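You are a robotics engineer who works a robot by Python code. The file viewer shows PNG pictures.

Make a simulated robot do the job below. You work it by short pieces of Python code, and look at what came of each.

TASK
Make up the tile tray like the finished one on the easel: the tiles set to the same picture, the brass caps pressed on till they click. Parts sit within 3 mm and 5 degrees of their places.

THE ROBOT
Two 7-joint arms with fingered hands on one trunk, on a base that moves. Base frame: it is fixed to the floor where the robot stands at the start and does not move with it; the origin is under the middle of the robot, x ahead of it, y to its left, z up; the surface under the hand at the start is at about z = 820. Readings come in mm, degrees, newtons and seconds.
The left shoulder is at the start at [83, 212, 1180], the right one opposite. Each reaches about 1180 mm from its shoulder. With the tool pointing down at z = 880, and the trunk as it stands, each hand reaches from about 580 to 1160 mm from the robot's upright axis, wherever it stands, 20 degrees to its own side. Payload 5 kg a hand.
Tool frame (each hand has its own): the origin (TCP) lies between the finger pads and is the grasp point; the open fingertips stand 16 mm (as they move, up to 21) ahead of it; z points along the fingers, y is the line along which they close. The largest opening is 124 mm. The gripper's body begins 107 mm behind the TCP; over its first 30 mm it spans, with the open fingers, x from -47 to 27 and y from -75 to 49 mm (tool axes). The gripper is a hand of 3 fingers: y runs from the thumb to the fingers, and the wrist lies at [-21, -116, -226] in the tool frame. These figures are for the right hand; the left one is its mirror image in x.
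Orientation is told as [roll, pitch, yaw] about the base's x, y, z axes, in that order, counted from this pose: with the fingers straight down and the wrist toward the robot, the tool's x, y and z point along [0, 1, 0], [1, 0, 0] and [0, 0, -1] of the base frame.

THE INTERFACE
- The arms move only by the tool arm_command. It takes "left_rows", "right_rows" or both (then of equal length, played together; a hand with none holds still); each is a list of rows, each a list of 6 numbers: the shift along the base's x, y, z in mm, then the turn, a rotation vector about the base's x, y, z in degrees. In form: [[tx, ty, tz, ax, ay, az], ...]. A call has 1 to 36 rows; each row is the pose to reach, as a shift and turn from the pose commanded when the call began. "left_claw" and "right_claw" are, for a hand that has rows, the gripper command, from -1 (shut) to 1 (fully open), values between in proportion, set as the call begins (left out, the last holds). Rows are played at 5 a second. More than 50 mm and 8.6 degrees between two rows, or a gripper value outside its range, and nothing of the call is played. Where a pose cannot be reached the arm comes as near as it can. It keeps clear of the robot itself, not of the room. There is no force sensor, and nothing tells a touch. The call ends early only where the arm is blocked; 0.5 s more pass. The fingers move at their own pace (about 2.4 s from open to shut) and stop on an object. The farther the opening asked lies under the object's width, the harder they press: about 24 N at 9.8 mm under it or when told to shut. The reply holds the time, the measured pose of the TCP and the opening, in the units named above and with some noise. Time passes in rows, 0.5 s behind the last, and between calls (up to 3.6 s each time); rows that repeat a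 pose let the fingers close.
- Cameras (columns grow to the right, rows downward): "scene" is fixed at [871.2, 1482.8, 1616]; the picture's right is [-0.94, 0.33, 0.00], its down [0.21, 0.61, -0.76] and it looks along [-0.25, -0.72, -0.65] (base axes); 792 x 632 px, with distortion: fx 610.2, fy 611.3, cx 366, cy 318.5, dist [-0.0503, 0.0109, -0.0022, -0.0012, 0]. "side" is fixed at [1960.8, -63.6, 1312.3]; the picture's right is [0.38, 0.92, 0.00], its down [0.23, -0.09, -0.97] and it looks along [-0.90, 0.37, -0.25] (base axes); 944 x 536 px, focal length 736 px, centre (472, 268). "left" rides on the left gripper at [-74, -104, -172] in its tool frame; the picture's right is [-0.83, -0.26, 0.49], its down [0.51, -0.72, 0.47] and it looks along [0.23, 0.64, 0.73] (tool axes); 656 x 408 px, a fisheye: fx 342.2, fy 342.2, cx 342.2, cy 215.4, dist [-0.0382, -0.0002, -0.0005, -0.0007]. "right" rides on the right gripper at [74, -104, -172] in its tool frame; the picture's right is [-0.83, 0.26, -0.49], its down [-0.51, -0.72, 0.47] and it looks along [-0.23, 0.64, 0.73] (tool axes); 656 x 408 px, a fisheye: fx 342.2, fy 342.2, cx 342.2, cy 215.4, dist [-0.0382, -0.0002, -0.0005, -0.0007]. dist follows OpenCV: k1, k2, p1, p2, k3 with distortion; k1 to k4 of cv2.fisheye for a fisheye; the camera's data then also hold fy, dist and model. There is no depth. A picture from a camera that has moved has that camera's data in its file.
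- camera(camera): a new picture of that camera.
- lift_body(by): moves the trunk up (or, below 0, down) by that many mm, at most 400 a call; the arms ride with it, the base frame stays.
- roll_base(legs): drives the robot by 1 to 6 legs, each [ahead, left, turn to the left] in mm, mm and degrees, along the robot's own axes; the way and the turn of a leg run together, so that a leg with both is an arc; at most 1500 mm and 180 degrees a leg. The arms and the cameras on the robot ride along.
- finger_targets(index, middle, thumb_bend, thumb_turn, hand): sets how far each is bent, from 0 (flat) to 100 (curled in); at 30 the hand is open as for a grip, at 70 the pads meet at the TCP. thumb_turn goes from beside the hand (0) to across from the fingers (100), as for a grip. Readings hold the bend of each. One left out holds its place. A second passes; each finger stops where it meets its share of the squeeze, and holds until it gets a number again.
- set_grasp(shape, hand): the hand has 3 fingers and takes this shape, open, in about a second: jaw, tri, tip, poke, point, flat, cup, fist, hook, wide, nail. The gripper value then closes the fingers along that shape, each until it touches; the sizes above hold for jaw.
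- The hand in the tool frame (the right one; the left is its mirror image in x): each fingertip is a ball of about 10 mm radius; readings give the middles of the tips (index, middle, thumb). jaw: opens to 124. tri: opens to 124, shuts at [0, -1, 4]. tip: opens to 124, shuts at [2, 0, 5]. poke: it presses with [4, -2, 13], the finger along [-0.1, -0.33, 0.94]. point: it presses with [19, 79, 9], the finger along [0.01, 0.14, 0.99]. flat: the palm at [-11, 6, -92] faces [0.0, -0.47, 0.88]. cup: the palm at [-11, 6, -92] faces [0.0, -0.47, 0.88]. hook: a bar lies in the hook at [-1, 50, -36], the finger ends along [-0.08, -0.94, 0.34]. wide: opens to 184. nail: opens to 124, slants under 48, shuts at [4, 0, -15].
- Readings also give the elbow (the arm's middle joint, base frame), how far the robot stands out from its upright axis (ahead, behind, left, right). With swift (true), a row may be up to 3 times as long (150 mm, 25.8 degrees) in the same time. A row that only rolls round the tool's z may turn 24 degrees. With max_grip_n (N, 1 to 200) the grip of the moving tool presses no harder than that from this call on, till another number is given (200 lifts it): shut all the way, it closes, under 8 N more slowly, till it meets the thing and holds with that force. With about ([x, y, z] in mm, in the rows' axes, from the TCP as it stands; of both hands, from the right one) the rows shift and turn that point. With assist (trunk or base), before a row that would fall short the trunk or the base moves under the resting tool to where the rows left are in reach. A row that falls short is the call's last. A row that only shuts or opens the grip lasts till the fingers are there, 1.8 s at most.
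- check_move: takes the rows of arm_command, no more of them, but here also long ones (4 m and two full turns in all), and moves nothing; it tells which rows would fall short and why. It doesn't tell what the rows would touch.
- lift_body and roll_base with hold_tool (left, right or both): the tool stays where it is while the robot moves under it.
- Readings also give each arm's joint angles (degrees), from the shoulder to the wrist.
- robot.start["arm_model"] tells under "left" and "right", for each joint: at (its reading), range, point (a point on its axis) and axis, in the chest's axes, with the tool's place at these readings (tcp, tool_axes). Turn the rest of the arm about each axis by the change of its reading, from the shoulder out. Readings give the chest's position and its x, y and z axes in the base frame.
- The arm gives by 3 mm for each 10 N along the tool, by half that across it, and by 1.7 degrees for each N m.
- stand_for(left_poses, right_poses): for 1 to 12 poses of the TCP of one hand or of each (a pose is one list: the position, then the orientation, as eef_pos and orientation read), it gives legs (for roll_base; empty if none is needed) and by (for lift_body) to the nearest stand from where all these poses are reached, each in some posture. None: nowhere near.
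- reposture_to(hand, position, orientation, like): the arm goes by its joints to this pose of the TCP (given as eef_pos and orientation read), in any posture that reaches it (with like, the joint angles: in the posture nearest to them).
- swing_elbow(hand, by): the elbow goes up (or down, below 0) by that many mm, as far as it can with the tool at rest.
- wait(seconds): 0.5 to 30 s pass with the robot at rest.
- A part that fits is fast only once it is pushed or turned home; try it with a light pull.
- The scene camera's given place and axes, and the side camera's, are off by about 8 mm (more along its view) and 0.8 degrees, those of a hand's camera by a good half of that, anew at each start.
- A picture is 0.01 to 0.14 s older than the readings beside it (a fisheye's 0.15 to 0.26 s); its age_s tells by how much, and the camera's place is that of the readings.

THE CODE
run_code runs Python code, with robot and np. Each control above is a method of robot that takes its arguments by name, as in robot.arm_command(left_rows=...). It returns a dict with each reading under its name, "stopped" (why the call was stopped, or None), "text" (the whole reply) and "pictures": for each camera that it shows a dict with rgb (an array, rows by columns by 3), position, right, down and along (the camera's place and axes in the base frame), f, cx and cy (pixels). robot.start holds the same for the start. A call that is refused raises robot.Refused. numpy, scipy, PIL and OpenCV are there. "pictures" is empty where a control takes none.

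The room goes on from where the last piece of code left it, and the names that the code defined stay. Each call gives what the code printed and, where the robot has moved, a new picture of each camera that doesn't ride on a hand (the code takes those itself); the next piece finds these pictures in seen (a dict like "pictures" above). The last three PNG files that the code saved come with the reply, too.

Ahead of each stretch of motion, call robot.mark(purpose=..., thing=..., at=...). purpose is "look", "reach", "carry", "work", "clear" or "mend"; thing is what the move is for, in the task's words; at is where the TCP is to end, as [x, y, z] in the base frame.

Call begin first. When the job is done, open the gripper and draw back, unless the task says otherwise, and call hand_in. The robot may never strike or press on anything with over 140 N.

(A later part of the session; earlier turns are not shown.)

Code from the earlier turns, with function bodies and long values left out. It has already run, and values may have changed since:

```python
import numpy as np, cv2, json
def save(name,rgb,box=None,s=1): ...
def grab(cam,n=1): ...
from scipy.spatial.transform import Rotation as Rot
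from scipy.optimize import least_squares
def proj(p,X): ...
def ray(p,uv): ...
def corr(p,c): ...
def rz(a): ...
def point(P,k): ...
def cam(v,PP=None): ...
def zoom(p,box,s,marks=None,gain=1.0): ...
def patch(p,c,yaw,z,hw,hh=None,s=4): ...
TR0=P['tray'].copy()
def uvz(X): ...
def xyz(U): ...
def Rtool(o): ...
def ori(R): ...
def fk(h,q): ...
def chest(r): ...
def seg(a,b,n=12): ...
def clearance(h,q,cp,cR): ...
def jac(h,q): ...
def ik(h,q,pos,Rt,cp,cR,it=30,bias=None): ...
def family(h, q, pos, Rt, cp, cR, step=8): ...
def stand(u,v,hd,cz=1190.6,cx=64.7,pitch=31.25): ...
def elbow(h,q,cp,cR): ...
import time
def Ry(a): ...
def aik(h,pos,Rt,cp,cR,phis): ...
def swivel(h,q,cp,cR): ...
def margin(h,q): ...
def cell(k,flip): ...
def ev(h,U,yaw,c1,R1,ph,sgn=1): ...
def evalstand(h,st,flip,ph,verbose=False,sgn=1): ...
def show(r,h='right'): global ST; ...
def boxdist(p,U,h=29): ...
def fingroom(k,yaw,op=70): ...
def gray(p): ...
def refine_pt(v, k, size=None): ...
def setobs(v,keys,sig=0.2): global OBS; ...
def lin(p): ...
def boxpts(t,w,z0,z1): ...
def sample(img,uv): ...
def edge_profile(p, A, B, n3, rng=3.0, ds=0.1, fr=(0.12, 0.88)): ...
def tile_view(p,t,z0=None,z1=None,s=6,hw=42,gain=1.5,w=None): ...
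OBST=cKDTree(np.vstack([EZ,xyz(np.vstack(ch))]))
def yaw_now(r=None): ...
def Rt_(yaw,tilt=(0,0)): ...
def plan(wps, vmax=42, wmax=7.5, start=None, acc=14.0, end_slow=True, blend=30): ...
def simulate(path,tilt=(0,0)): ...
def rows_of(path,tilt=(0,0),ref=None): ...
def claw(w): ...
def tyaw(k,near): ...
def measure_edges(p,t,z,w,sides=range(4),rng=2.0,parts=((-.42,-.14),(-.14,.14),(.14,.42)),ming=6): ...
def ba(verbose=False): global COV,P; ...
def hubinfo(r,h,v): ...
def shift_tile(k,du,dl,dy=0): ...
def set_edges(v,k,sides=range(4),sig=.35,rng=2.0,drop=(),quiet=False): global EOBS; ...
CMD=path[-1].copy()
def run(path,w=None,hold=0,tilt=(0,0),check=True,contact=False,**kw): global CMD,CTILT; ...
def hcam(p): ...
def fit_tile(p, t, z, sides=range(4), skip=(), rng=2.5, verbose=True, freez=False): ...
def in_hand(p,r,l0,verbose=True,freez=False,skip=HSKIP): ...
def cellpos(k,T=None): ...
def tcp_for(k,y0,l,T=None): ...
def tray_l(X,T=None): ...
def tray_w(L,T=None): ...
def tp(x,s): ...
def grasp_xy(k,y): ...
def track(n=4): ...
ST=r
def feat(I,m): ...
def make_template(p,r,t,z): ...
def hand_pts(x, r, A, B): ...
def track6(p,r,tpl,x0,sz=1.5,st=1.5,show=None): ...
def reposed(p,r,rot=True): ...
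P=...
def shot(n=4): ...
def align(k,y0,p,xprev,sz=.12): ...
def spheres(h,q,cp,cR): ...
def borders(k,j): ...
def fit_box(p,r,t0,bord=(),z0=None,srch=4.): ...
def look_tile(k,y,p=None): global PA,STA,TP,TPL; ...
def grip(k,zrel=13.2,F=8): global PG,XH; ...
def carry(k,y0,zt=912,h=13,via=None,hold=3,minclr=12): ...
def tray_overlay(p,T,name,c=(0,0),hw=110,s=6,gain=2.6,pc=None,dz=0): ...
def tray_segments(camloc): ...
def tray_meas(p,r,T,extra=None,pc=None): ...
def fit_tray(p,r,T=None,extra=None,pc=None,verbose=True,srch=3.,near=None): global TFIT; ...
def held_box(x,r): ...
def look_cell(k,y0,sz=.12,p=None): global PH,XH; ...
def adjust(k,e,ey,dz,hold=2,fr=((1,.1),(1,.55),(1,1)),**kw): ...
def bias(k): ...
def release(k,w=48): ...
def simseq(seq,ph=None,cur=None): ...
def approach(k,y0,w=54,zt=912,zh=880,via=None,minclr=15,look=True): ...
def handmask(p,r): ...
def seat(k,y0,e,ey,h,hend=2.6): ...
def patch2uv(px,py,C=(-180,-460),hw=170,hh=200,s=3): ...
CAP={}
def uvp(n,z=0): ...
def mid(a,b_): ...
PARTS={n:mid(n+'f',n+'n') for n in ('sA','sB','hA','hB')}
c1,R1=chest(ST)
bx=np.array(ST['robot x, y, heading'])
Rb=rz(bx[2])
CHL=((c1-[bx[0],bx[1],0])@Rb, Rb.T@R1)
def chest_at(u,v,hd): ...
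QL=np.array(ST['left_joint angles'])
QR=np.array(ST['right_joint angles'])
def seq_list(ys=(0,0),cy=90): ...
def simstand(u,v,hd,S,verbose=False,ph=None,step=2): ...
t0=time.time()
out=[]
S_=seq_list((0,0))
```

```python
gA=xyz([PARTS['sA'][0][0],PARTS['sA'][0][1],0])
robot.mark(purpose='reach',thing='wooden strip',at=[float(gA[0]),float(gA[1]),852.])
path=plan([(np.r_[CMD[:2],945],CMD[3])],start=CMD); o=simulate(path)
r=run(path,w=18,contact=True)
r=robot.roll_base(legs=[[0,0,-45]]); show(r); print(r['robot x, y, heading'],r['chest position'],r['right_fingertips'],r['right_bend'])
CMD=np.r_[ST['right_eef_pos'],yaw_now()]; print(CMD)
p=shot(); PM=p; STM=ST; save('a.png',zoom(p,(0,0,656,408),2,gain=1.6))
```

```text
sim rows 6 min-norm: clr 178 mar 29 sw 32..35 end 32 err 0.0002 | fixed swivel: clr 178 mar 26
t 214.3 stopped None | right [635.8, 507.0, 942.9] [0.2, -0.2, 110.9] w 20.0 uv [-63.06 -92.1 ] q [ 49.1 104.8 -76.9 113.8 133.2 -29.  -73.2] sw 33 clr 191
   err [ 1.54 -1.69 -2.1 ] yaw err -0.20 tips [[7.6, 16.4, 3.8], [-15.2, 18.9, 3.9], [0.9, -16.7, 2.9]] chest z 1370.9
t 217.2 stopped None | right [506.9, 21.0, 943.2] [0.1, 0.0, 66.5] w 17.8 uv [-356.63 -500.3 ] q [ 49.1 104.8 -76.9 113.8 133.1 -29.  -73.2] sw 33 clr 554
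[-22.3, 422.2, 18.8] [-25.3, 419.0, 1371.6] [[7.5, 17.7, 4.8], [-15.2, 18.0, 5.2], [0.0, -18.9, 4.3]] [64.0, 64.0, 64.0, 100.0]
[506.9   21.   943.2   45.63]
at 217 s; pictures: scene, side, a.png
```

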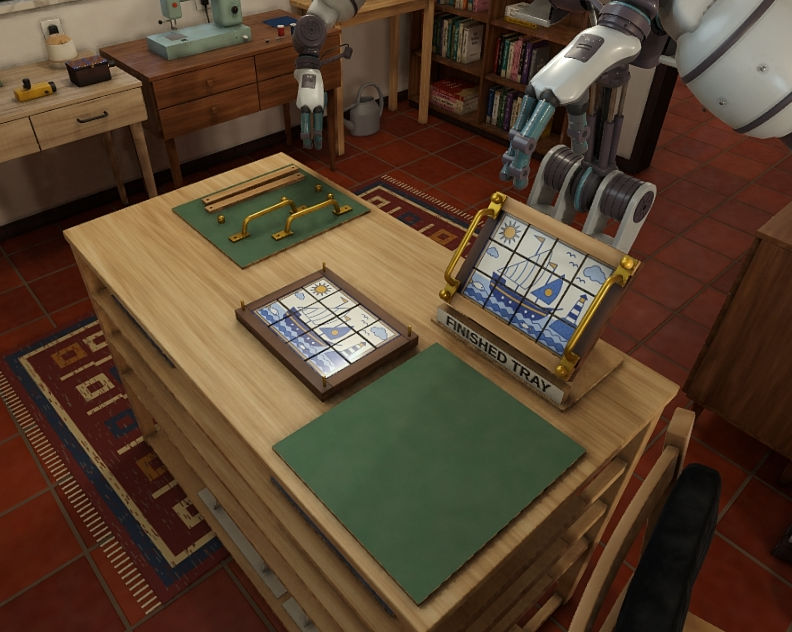

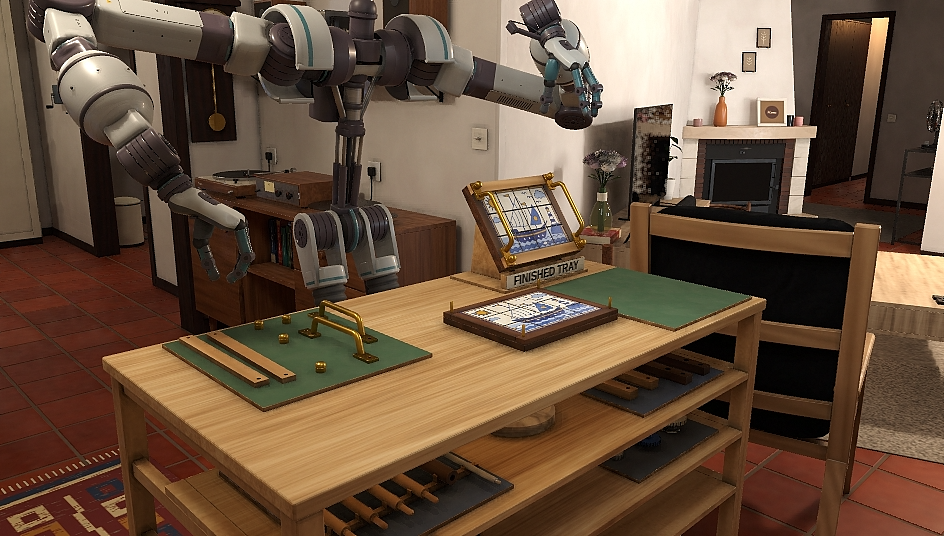

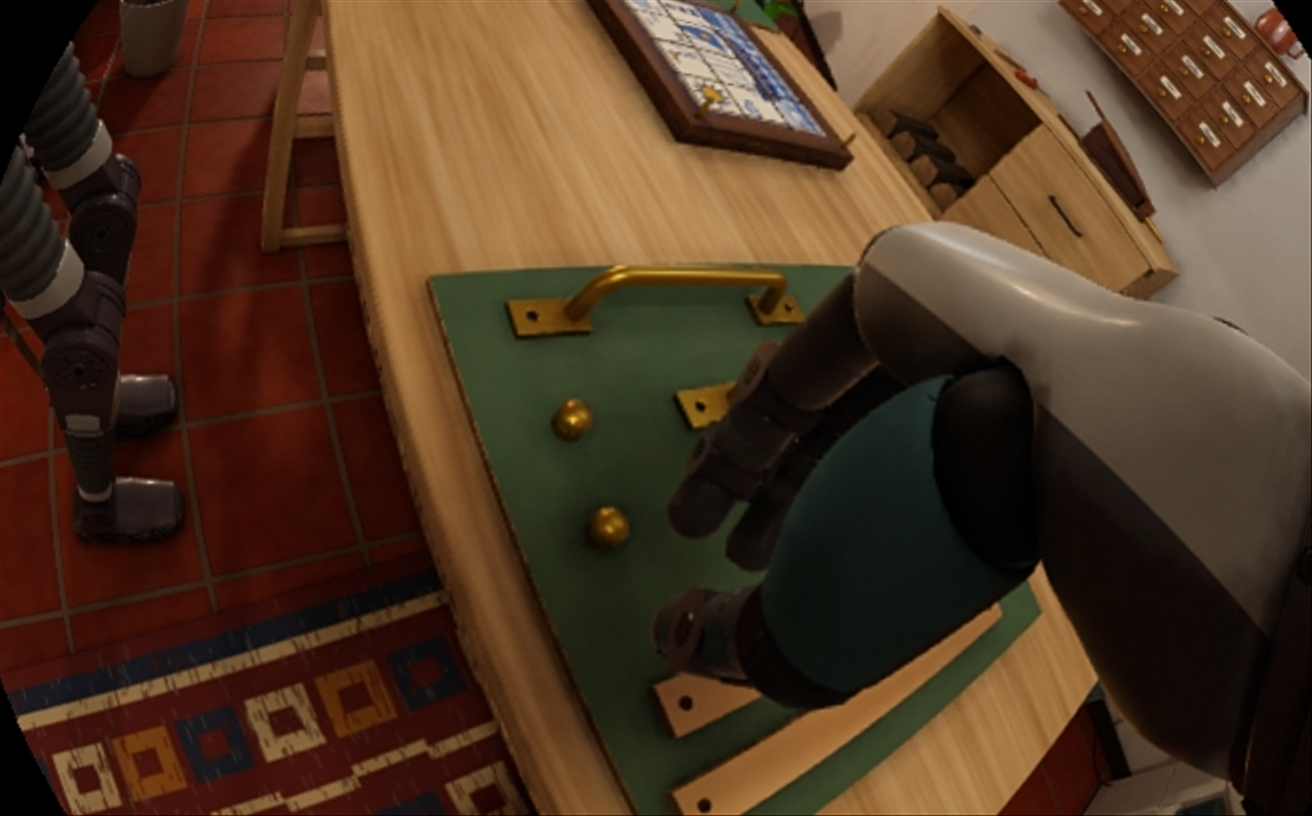

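```python
pc=hcam(PM)
pts=[np.r_[P[n][:2],838.5] for n in ('sAn','sBn','sBf')]+[np.r_[P[n][:2],834] for n in ('hAn','hBn','hBf')]+[CAP['c3'],CAP['c4']]
ims=[]
for X in pts:
    u_,v_=proj(pc,X); ims.append(zoom(PM,(u_-17,v_-17,u_+17,v_+17),8,marks=[(u_,v_)],gain=2)[:270,:270])
save('a.png',np.vstack([np.hstack(ims[:4]),np.hstack(ims[4:])]))
PL=grab('left',6); pl=corr(PL,P['c_left']); print(uvz(pl['position']))
save('b.png',zoom(PL,(0,0,656,408),2,gain=1.4))
print({k_:v for k_,v in P.items() if k_[0] in 'sh' or k_.startswith('z')})
```

```text
[-290.58  232.14 1418.91]
{'zt': array([822.78]), 'zx': array([839.31]), 'zr': array([846.21]), 'zp': array([869.57]), 'zm': array([827.47]), 'zs': array([838.18]), 'zh': array([834.02]), 'zT': array([837.79]), 'sAf': array([806.81,  88.71]), 'sAn': array([555.83,  -5.15]), 'sBf': array([808.79,  45.06]), 'sBn': array([559.37, -53.89]), 'hAf': array([771.51, 239.2 ]), 'hAn': array([586.36, 161.13]), 'hBf': array([673.82, 264.33]), 'hBn': array([484.86, 197.33]), 'hub': array([43.99])}
at 217 s; pictures: a.png, b.png
```

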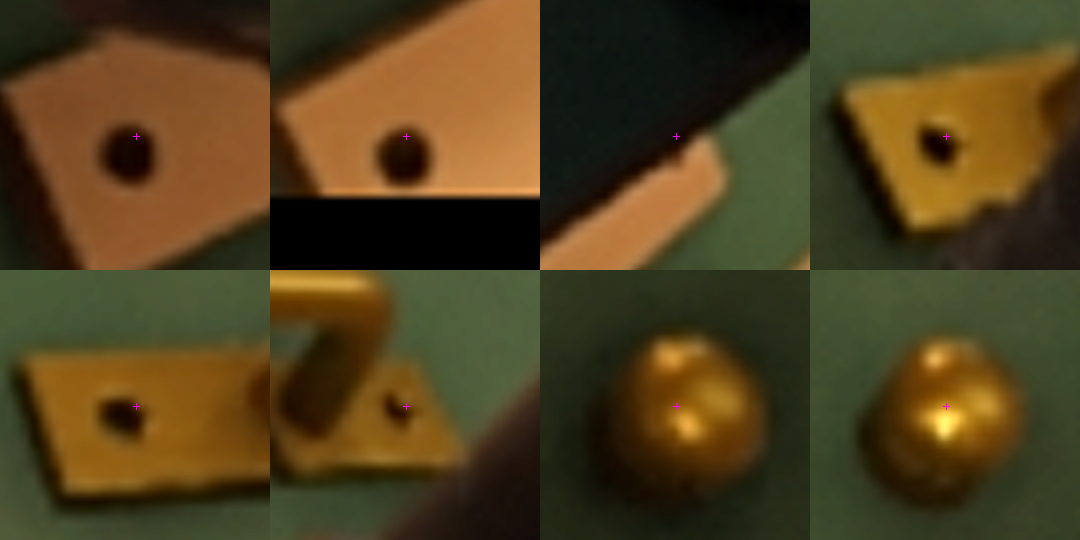

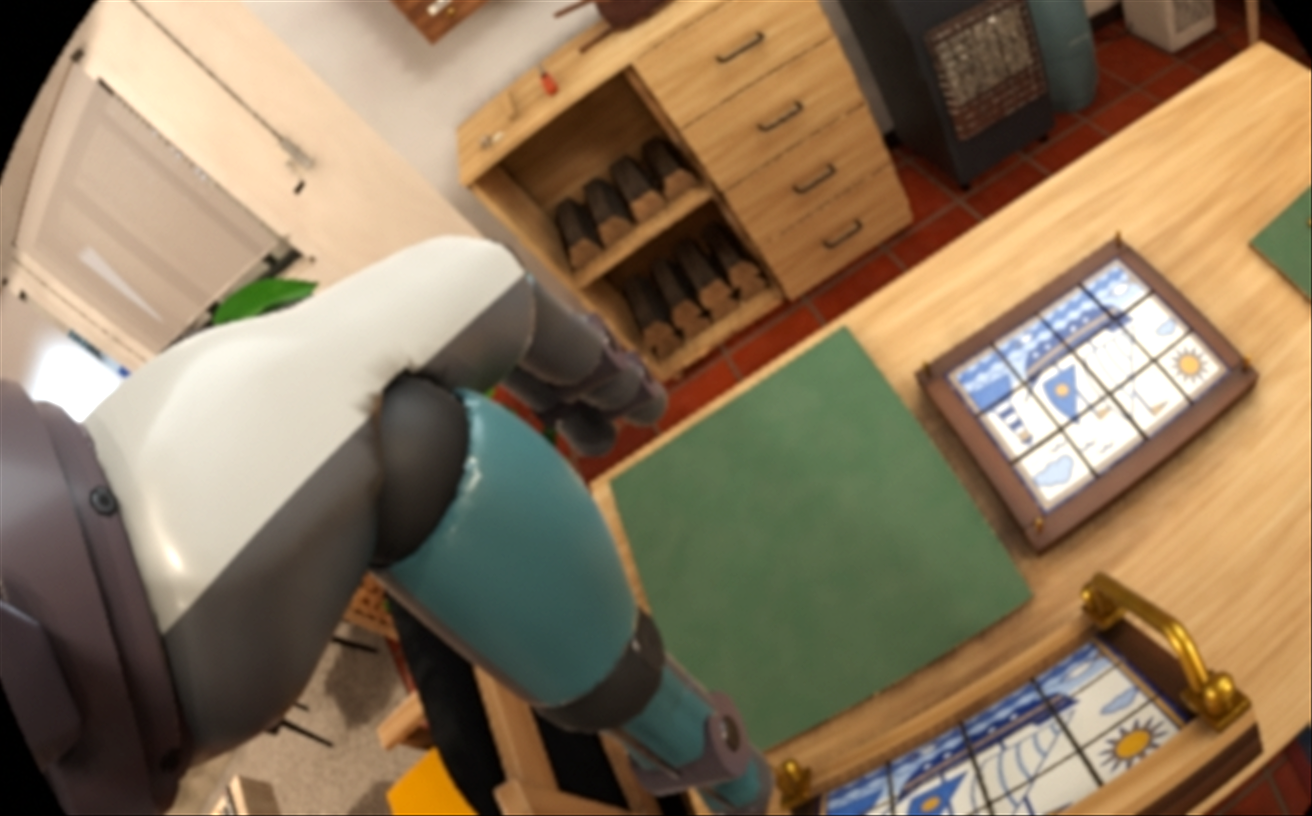

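```python
U_,ya=PARTS['sA']; y=90+ya; g=xyz([U_[0],U_[1],0])-Rt_(y)@[-3,0,0]
path=plan([(g+[0,0,925],y),(g+[0,0,876],y)],start=CMD,wmax=8.2); o=simulate(path)
r=run(path,w=18,hold=2,contact=True)
p=shot(6); PA=p; STA=ST; save('a.png',zoom(p,(0,0,656,408),2,gain=1.6))
save('b.png',np.clip(patch(hcam(p),xyz([U_[0],U_[1],0]),TR0[2]+ya+90,838.2,165,60,s=4)*1.6,0,255).astype(np.uint8))
```

```text
sim rows 10 min-norm: clr 510 mar 31 sw 7..32 end 8 err 0.0001 | fixed swivel: clr 514 mar 0
t 219.6 stopped None | right [679.3, 40.5, 876.3] [0.3, -0.1, 110.4] w 17.8 uv [-188.59 -543.49] q [  57.8   72.3  -67.3   72.9  122.   -75.4 -104.5] sw 8 clr 510
   err [ 0.79 -0.23  0.3 ] yaw err -0.10 tips [[7.5, 17.7, 4.8], [-15.2, 18.0, 5.2], [0.0, -18.9, 4.3]] chest z 1371.5
at 220 s; pictures: scene, side, a.png, b.png
```

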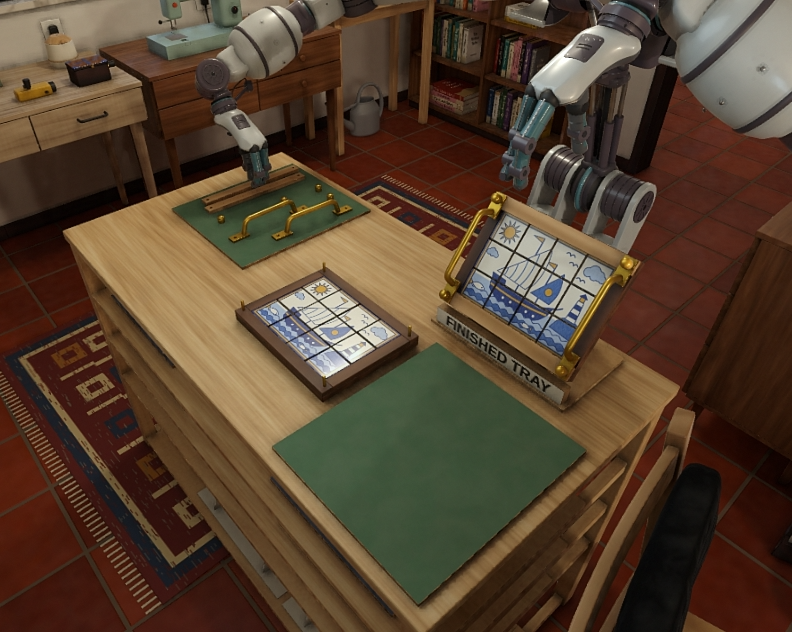

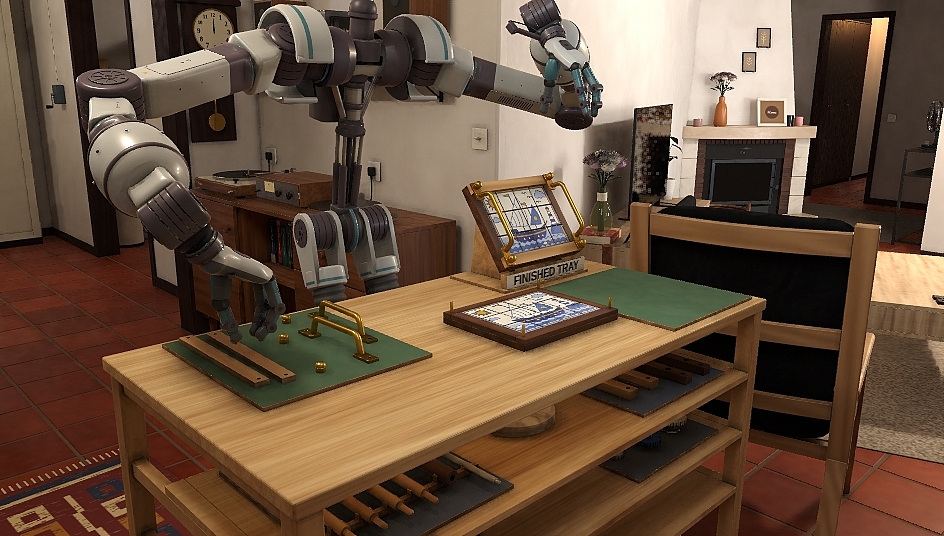

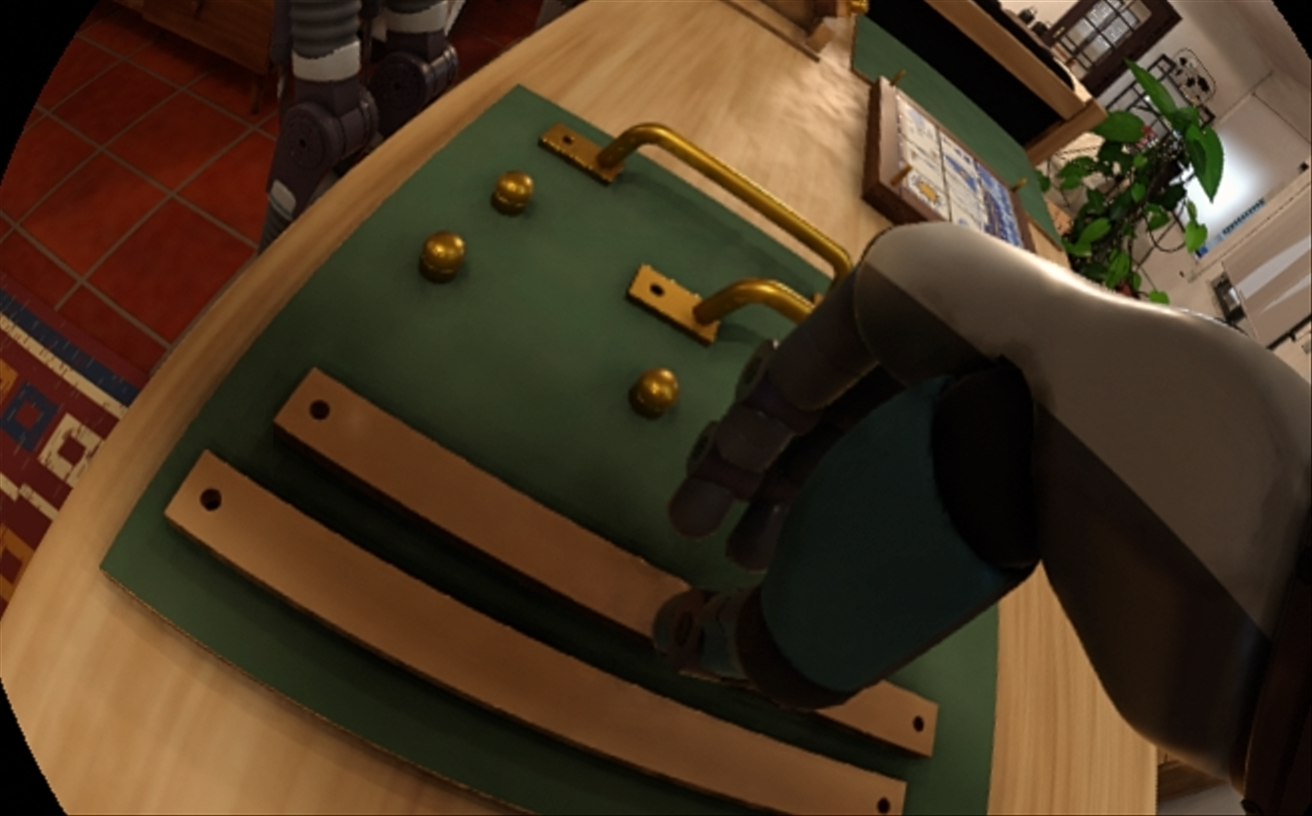

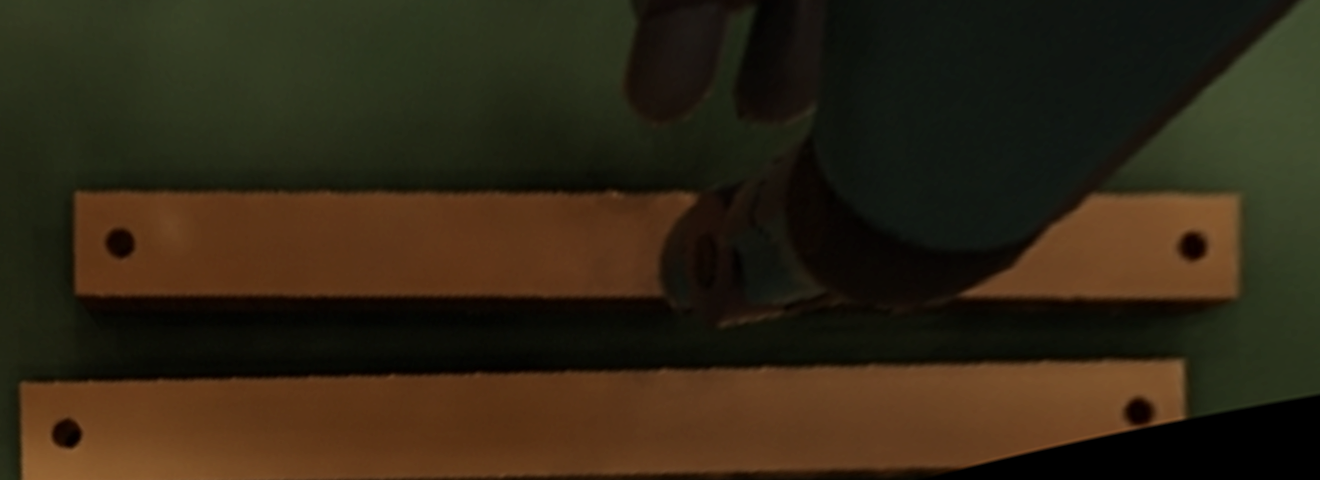

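```python
def Rp(x): return rz(x[3])@Rot.from_euler('yx',[x[4],x[5]],degrees=True).as_matrix()   # x: pos, yaw, pitch (about b), roll (about a)
def loc2w(x,L): return np.asarray(L,float)@Rp(x).T+x[:3]
def hmask2(p,r):
    m=np.ones(p['rgb'].shape[:2],np.uint8)
    tips=np.array(r['right_fingertips'])@Rtool(r['right_orientation']).T+r['right_eef_pos']; uv=proj(hcam(p),tips)
    I=lambda x:tuple(int(round(a)) for a in x)
    for u in uv[:2]: cv2.circle(m,I(u),18,0,-1); cv2.line(m,I(u),I(u+[35,-70]),0,38)
    cv2.circle(m,I(uv[2]),22,0,-1); cv2.line(m,I(uv[2]+[4,0]),(410,325),0,52)
    cv2.fillPoly(m,[np.array([(372,170),(420,135),(440,108),(480,108),(656,180),(656,408),(615,400),(555,380),(520,340),(514,292),(480,318),(445,343),(422,359),(395,358),(374,345),(376,310),(382,280),(396,250),(420,215)])],0)
    m[:3]=0; m[-3:]=0; m[:,:3]=0; m[:,-3:]=0
    U,V=np.meshgrid(np.arange(m.shape[1]),np.arange(m.shape[0])); m[np.hypot(U-342,V-215)>350]=0
    return m.astype(np.float32)
def edge_meas(pc,img,mask,x,segs,srch):
    # segs: (point, tangent, outward normal, half length, polarity, key); returns image points
    d=np.arange(-srch-1,srch+1.01,.1); out=[]
    for X,t,n,hl,pol,key in segs:
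        W=loc2w(x,X+t*np.linspace(-hl,hl,7)[:,None,None]+n*d[None,:,None]); uv=proj(pc,W)
        mid_=np.abs(d)<1.3
        ok=sample(mask,uv).min(0)>.98
        if not ok[mid_].all(): continue
        pr=cv2.GaussianBlur(sample(img,uv).mean(0).reshape(len(d),-1),(1,0),0,sigmaY=2).reshape(len(d),-1); G=np.gradient(pr,axis=0)*10
        g=np.linalg.norm(G,axis=1) if pol==0 else np.clip(pol*G[:,0],0,None)
        g=g*ok; gw=g*np.exp(-.5*(d/srch)**2)*(np.abs(d)<=srch); j=gw.argmax()
        if g[j]<3 or abs(d[j])>srch-.05: continue
        sl=slice(max(j-9,0),j+10); ww=np.clip(g[sl]-g[j]*.6,0,None); dd=(ww*d[sl]).sum()/ww.sum()
        out.append((proj(pc,loc2w(x,X+n*dd)),X,n,key,g[j],np.linalg.norm(uv[3,len(d)//2+5]-uv[3,len(d)//2-5])))
    return out
def plane_hit(pc,uv,x,zloc):
    R=Rp(x); o=(pc['position']-x[:3])@R; d=ray(pc,np.asarray(uv))@R; t=(zloc-o[2])/d[:,2]; return o+d*t[:,None]
ex,ey_,ez_=np.eye(3)
def circ_segs(c,r_,key,pol=1,n=16):
    return [(np.array(c)+r_*np.array([np.cos(a),np.sin(a),0]),np.array([-np.sin(a),np.cos(a),0]),np.array([np.cos(a),np.sin(a),0]),.3,pol,key) for a in np.arange(n)*2*np.pi/n]
SDIM=dict(w=13.1,l=145.4,h=133.8,r=3.6)
def strip_segs():
    S=[]; D=SDIM
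    for sg in (1,-1):
        for s in np.arange(-140,141,10.): S.append((np.array([s,sg*D['w'],0]),ex,ey_*sg,4.5,0,'side%+d'%sg))
        for s in (-8,0,8): S.append((np.array([sg*D['l'],s,0]),ey_,ex*sg,3.5,0,'end%+d'%sg))
        S+=circ_segs([sg*D['h'],0,0],D['r'],'hole%+d'%sg)
    return S
def fit_part(p,r,x0,segf,sig,pc=None,mask=None,srchs=(3,1.5,1.),verbose=True,wk=None):
    pc=pc or hcam(p); img=p['rgb'].astype(np.float32); mask=hmask2(p,r) if mask is None else mask; x0=np.array(x0,float); x=x0.copy(); sig=np.array(sig,float)
    for srch in srchs:
        M=edge_meas(pc,img,mask,x,segf(),srch); uv=np.array([m[0] for m in M]); X=np.array([m[1] for m in M]); N=np.array([m[2] for m in M]); keys=np.array([m[3] for m in M])
        w=np.array([min(m[5],1.5)/.2*min(1,m[4]/15)*(wk or {}).get(m[3][:4],1) for m in M]); hole=np.array([k_[:4]=='hole' for k_ in keys]); side=np.array([k_[:4]=='side' for k_ in keys])
        def rr(v): return ((plane_hit(pc,uv,v[:6],X[:,2])-X)*N).sum(1)-hole*v[6]-side*v[7]
        s=least_squares(lambda v:np.r_[rr(v)*w,(v[:6]-x0)/sig,v[6]/.5,v[7]/.1],np.r_[x,0,0],loss='soft_l1',x_scale=[1,1,1,.3,.3,1,1,1]); x=s.x[:6]; e_=rr(s.x)
    if verbose: print('   fit',x,'d',x-x0,'dr %.2f dw %.2f'%tuple(s.x[6:]),'|',' '.join('%s:%.2f~%.2f(%d)'%(k_,np.median(e_[keys==k_]),e_[keys==k_].std(),(keys==k_).sum()) for k_ in sorted(set(keys))))
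    return x
def part_view(p,x,segf,hl,hw,s=4,gain=2,pc=None,c=(0,0),extra=None):
    pc=pc or hcam(p); a=c[0]+hl-(np.arange(int(2*hl*s))+.5)/s; b_=c[1]+hw-(np.arange(int(2*hw*s))+.5)/s; A,B=np.meshgrid(a,b_[::-1]*1.0)
    uv=proj(pc,loc2w(x,np.stack([A,B,0*A],-1))).astype(np.float32); im=np.clip(cv2.remap(p['rgb'],uv[...,0],uv[...,1],cv2.INTER_CUBIC)*float(gain),0,255).astype(np.uint8).copy()
    px=lambda L:(int(round((c[0]+hl-L[0])*s-.5)),int(round((L[1]-c[1]+hw)*s-.5)))
    for X,*_ in segf(): cv2.circle(im,px(plane_hit(pc,proj(pc,loc2w(x,X))[None],x,0)[0]),1,(255,0,255),-1)
    if extra is not None:
        for L in plane_hit(pc,proj(pc,np.array(extra)),x,0): cv2.drawMarker(im,px(L),(0,255,255),0,9,1)
    return im
U_,ya=PARTS['sA']; x0=np.r_[xyz([U_[0],U_[1],838.2]),TR0[2]+ya+180,0,0]
XS_=fit_part(PA,STA,x0,strip_segs,[3,3,1,1,.05,.05])
U_,ya=PARTS['sB']; x0=np.r_[xyz([U_[0],U_[1],838.2]),TR0[2]+ya+180,0,0]
XSB=fit_part(PA,STA,x0,strip_segs,[3,3,1,1,.05,.05])
save('a.png',np.vstack([part_view(PA,XS_,strip_segs,155,25),np.hstack([part_view(PA,XS_,strip_segs,31,20,s=10,c=(sg*125,0)) for sg in (1,-1)])]))
```

```text
fit [680.9   40.11 838.5  200.35   0.01   0.  ] d [-0.42 -1.67  0.3  -0.15  0.01  0.  ] dr -0.06 dw -0.11 | end+1:-0.10~0.06(3) end-1:-0.10~0.04(3) hole+1:0.04~0.12(16) hole-1:-0.07~0.13(16) side+1:-0.01~0.06(19) side-1:-0.03~0.08(16)
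   fit [683.96  -6.2  838.54 201.65   0.     0.  ] d [-0.12 -1.78  0.34  0.01  0.    0.  ] dr -0.02 dw -0.14 | end+1:-0.11~0.00(3) end-1:-0.17~0.00(1) hole+1:0.00~0.11(16) hole-1:-0.09~0.08(8) side+1:-0.01~0.04(21) side-1:0.01~0.06(29)
at 220 s; pictures: a.png
```

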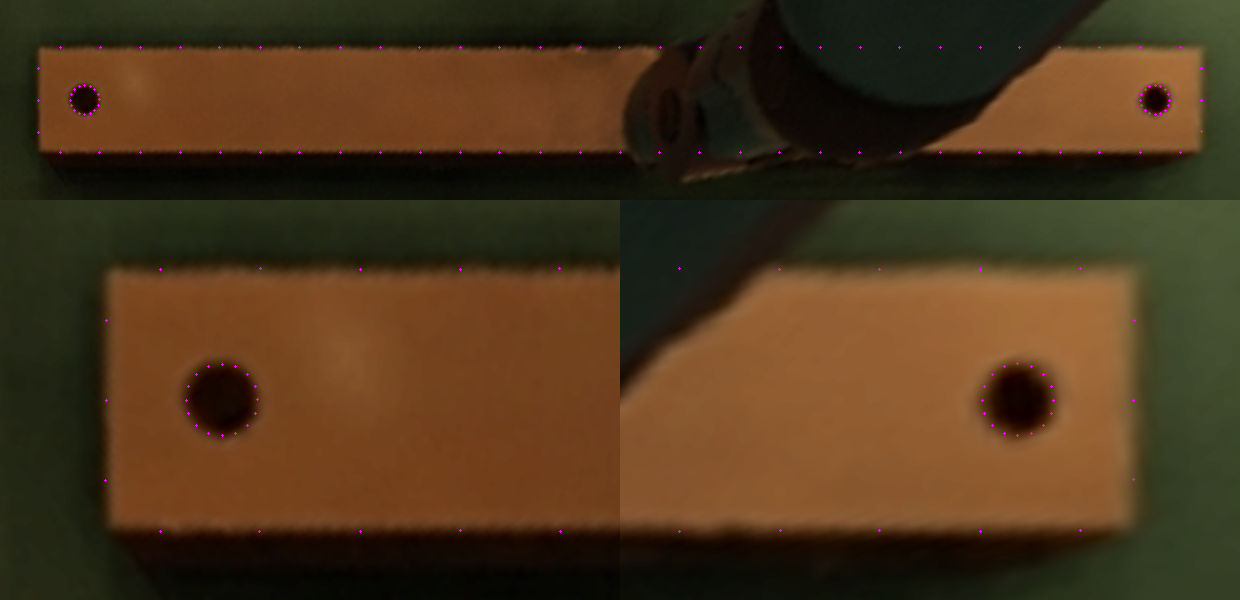

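```python
SDIM.update(w=13.0,l=145.3,r=3.53)
def to_tool(x,r):
    R=Rtool(r['right_orientation']); return (x[:3]-r['right_eef_pos'])@R,R.T@Rp(x)
def from_tool(H,r):
    R=Rtool(r['right_orientation']); Rw=R@H[1]; a,b_,c_=Rot.from_matrix(Rw).as_euler('ZXY',degrees=True)
    return np.r_[R@H[0]+r['right_eef_pos'],a,c_,b_]
xx=np.array([1,2,3,40,3,5.]); assert np.allclose(from_tool(to_tool(xx,ST),ST),xx)
def descend_grip(x,zrel,F=8,off=(2.5,.5),w=0,nclose=4):
    y=x[3]-90-TR0[2]; y=(y+110)%360-110
    g=x[:3]+[0,0,zrel]+Rt_(y)@[off[0],off[1],0]; d=np.r_[g-ST['right_eef_pos'],y-yaw_now()]; print('move',d); assert abs(d[3])<8 and np.linalg.norm(d[:2])<8
    run(np.array([CMD+d*[a,a,b_,a] for a,b_ in [(.6,.2),(1,.5),(1,.78),(1,.94),(1,1)]]),contact=True,check=False)
    run(np.array([CMD]*nclose),w=w,contact=True,check=False,max_grip_n=F)
descend_grip(XS_,12.4)
p=shot(6); PG=p; XG=fit_part(p,ST,XS_,strip_segs,[3,3,1,1,.3,.5]); HS=to_tool(XG,ST); print(HS[0],ST['right_bend'])
save('a.png',zoom(p,(260,200,420,380),5,gain=2.5)); save('b.png',part_view(p,XG,strip_segs,155,40))
```

```text
move [ -0.92  -0.79 -25.4   -0.05]
t 220.9 stopped None | right [677.4, 40.7, 850.2] [0.3, -0.1, 110.3] w 17.8 uv [-190.29 -542.63] q [  56.1   70.8  -67.3   70.8  121.9  -74.4 -106.2] sw 9 clr 508
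   err [-0.19  0.77 -0.4 ] yaw err -0.16 tips [[7.5, 17.7, 4.8], [-15.2, 18.0, 5.2], [0.0, -18.9, 4.3]] chest z 1371.5
t 222.0 stopped None | right [677.9, 42.1, 851.4] [0.2, -0.1, 110.4] w 9.6 uv [-189.33 -541.5 ] q [  56.2   70.8  -67.2   71.   122.   -74.4 -106.2] sw 9 clr 507
   err [0.31 2.17 0.8 ] yaw err -0.06 tips [[9.2, 10.8, 3.8], [-15.8, 14.5, 5.2], [0.4, -12.8, 3.0]] chest z 1370.4
   fit [681.08  41.62 838.44 200.41  -0.02   0.05] d [ 0.18  1.52 -0.06  0.05 -0.02  0.05] dr 0.01 dw -0.06 | end+1:-0.05~0.04(3) end-1:-0.08~0.09(3) hole+1:0.05~0.12(16) hole-1:-0.16~0.14(16) side+1:0.00~0.04(19) side-1:-0.01~0.05(15)
[-2.86 -1.58 12.95] [70.0, 66.0, 67.0, 100.0]
at 222 s; pictures: scene, side, a.png, b.png
```

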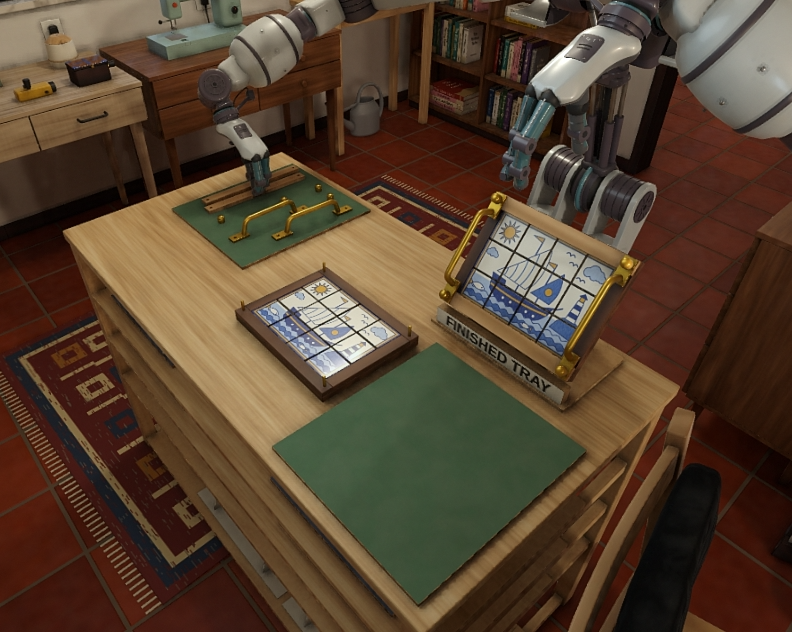

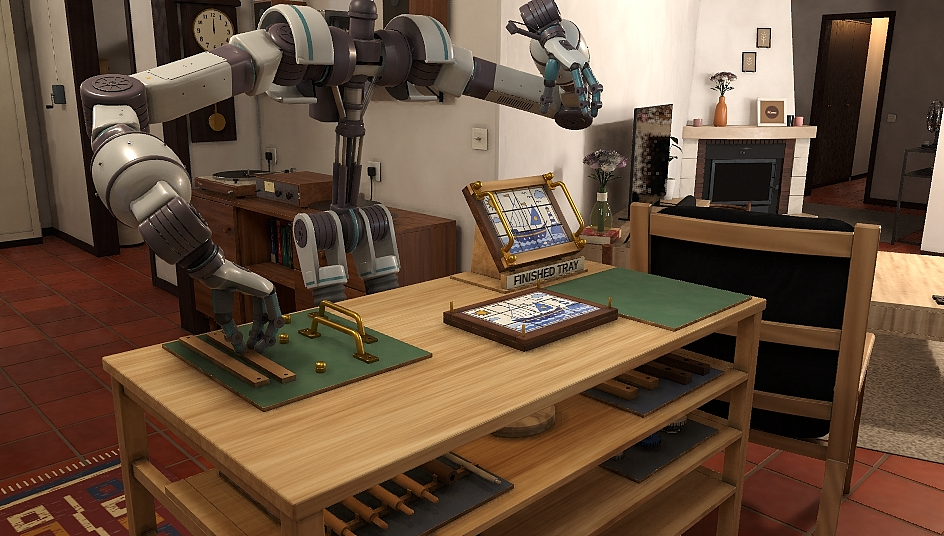

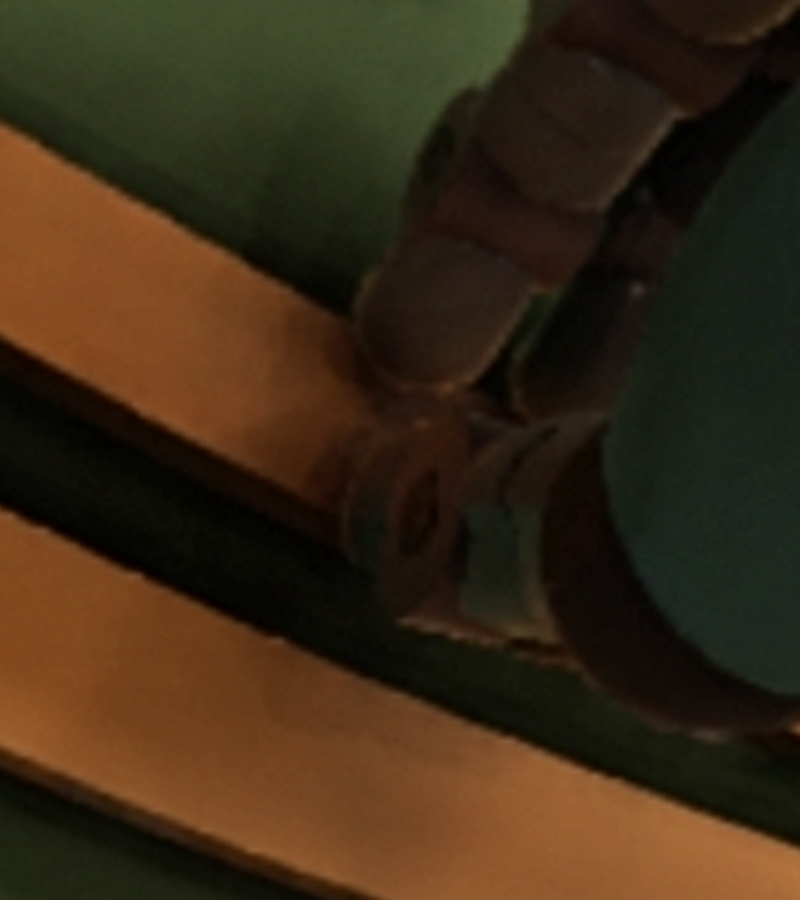

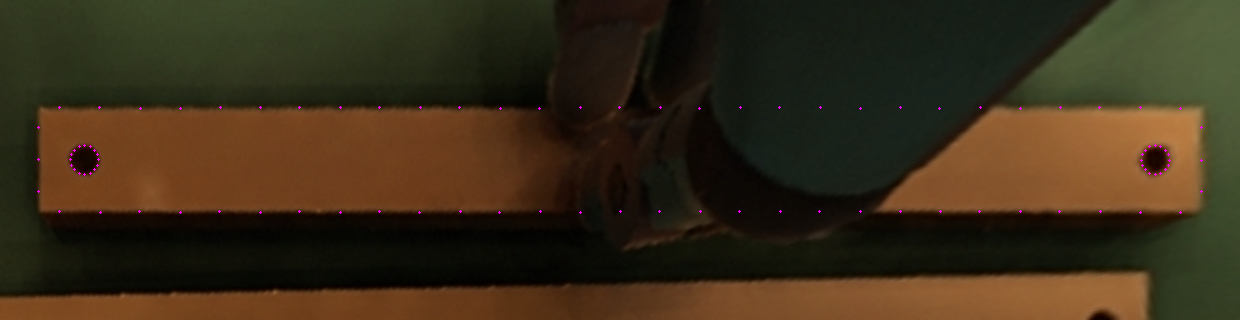

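```python
tA=tray_w([100.1,0,0]); robot.mark(purpose='carry',thing='wooden strip',at=[float(tA[0]),float(tA[1]),870.])
r=run(np.array([CMD+[0,0,d_,0] for d_ in (4,11,18,22)]),hold=1,contact=True,check=False)
def track_strip(p,H,sig=(2,2,1.5,1,1,1)):
    x=fit_part(p,ST,from_tool(H,ST),strip_segs,sig); H2=to_tool(x,ST); print('   in hand',H2[0],'turn',np.degrees(Rot.from_matrix(H2[1]@HS0[1].T).as_rotvec())); return x,H2
HS0=HS
p=shot(6); XW,HS=track_strip(p,HS)
save('b.png',part_view(p,XW,strip_segs,155,40))
```

```text
t 223.2 stopped None | right [677.6, 41.8, 871.7] [0.3, 0.0, 110.3] w 8.7 uv [-189.72 -541.67] q [  56.9   72.1  -66.4   72.7  121.7  -75.5 -104.6] sw 8 clr 509
   err [ 0.01  1.87 -0.9 ] yaw err -0.16 tips [[9.2, 10.8, 3.8], [-15.8, 14.5, 5.2], [-0.1, -12.5, 3.5]] chest z 1370.4
   fit [ 680.94   41.38  858.37 -158.54   -0.37    0.88] d [ 0.17  0.09 -0.37  1.15 -0.25  0.73] dr 0.01 dw -0.12 | end+1:-0.02~0.03(3) end-1:-0.08~0.06(3) hole+1:0.07~0.11(16) hole-1:-0.10~0.13(16) side+1:0.00~0.06(18) side-1:-0.01~0.08(15)
   in hand [-3.06 -1.56 13.32] turn [ 0.73  0.24 -1.15]
at 223 s; pictures: scene, side, b.png
```

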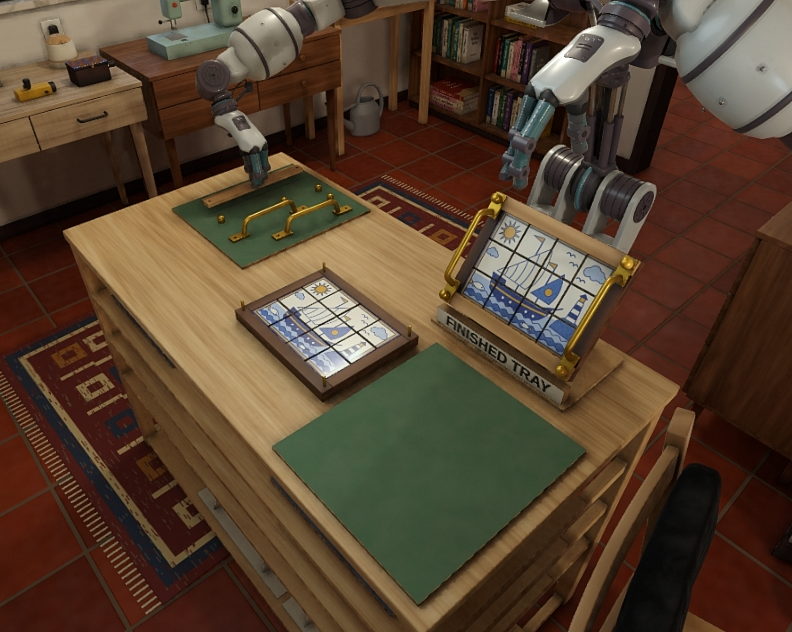

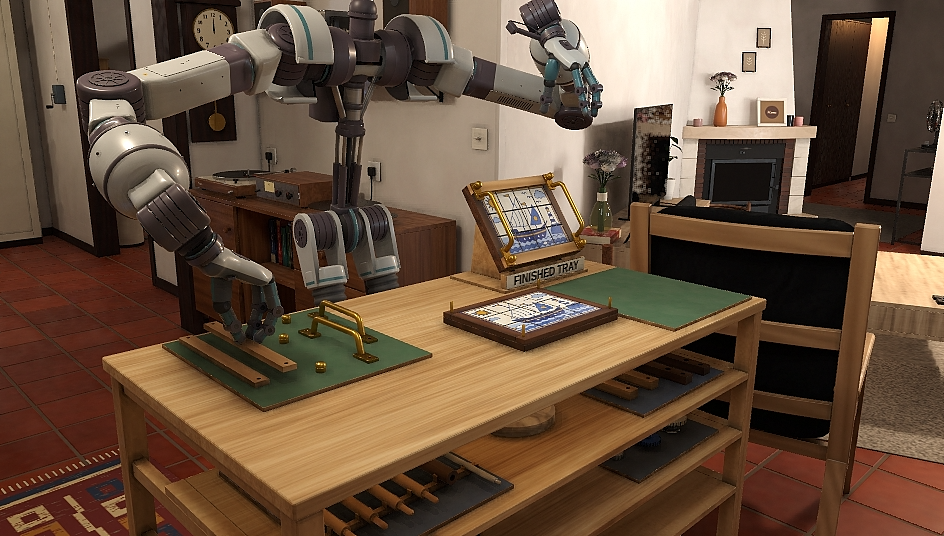

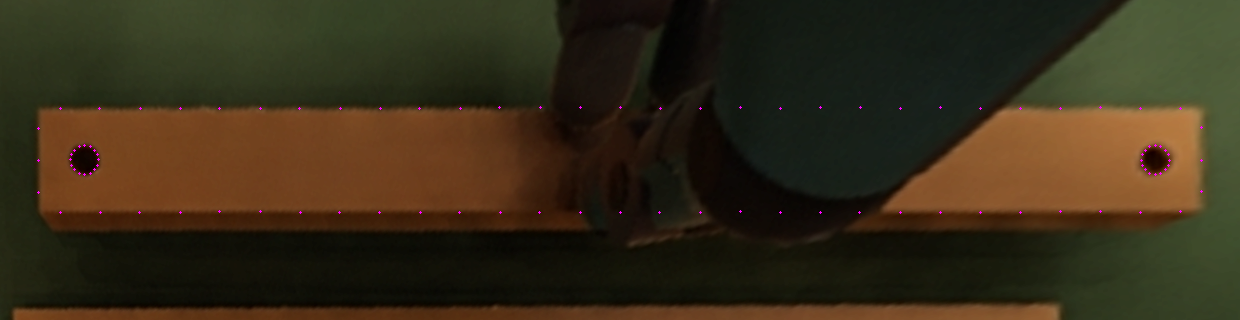

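```python
def tcp_for_part(H,c,yawp):
    # TCP position and hand yaw (table frame) that put the part's origin at c with base yaw yawp
    Rw=Rt_(0)@H[1]; a0=np.degrees(np.arctan2(Rw[1,0],Rw[0,0])); y=(yawp-a0+110)%360-110
    return np.array(c)-Rt_(y)@H[0],y
c,y=tcp_for_part(HS,tray_w([100.1,0,912]),P['tray'][2]+90); print(c,y)
path=plan([(np.r_[CMD[:2],938],CMD[3]),(np.r_[c[:2],938],y),(c,y)],start=CMD,acc=11,wmax=7,vmax=40); o=simulate(path)
r=run(path,hold=3,contact=True)
p=shot(8); PR=p; STR=ST; XW,HS=track_strip(p,HS)
save('a.png',zoom(p,(0,0,656,408),2,gain=1.6))
```

```text
[754.4  654.23 925.32] -1.1267649930669563
sim rows 22 min-norm: clr 211 mar 38 sw -19..8 end -19 err 0.0002 | fixed swivel: clr 211 mar 39
t 228.3 stopped None | right [755.7, 654.5, 926.3] [0.6, 0.0, 19.5] w 8.6 uv [101.52   3.02] q [ 71.3  25.9 -73.6  83.9  33.6 -68.8  59.4] sw -19 clr 213
   err [1.3  0.27 0.98] yaw err -0.24 tips [[9.0, 9.3, 4.4], [-15.8, 14.5, 5.2], [-0.1, -12.5, 3.5]] chest z 1371.6
   fit [755.09 650.93 912.6  111.64  -0.54   2.07] d [-0.11 -0.29 -0.35  0.98  0.13  1.19] dr -0.07 dw -0.06 | end+1:-0.08~0.02(3) end-1:-0.08~0.18(3) hole+1:0.07~0.32(16) hole-1:-0.10~0.14(16) side+1:0.03~0.12(19) side-1:-0.04~0.18(14)
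   in hand [-3.3  -1.76 13.66] turn [ 1.94  0.09 -2.11]
at 228 s; pictures: scene, side, a.png
```

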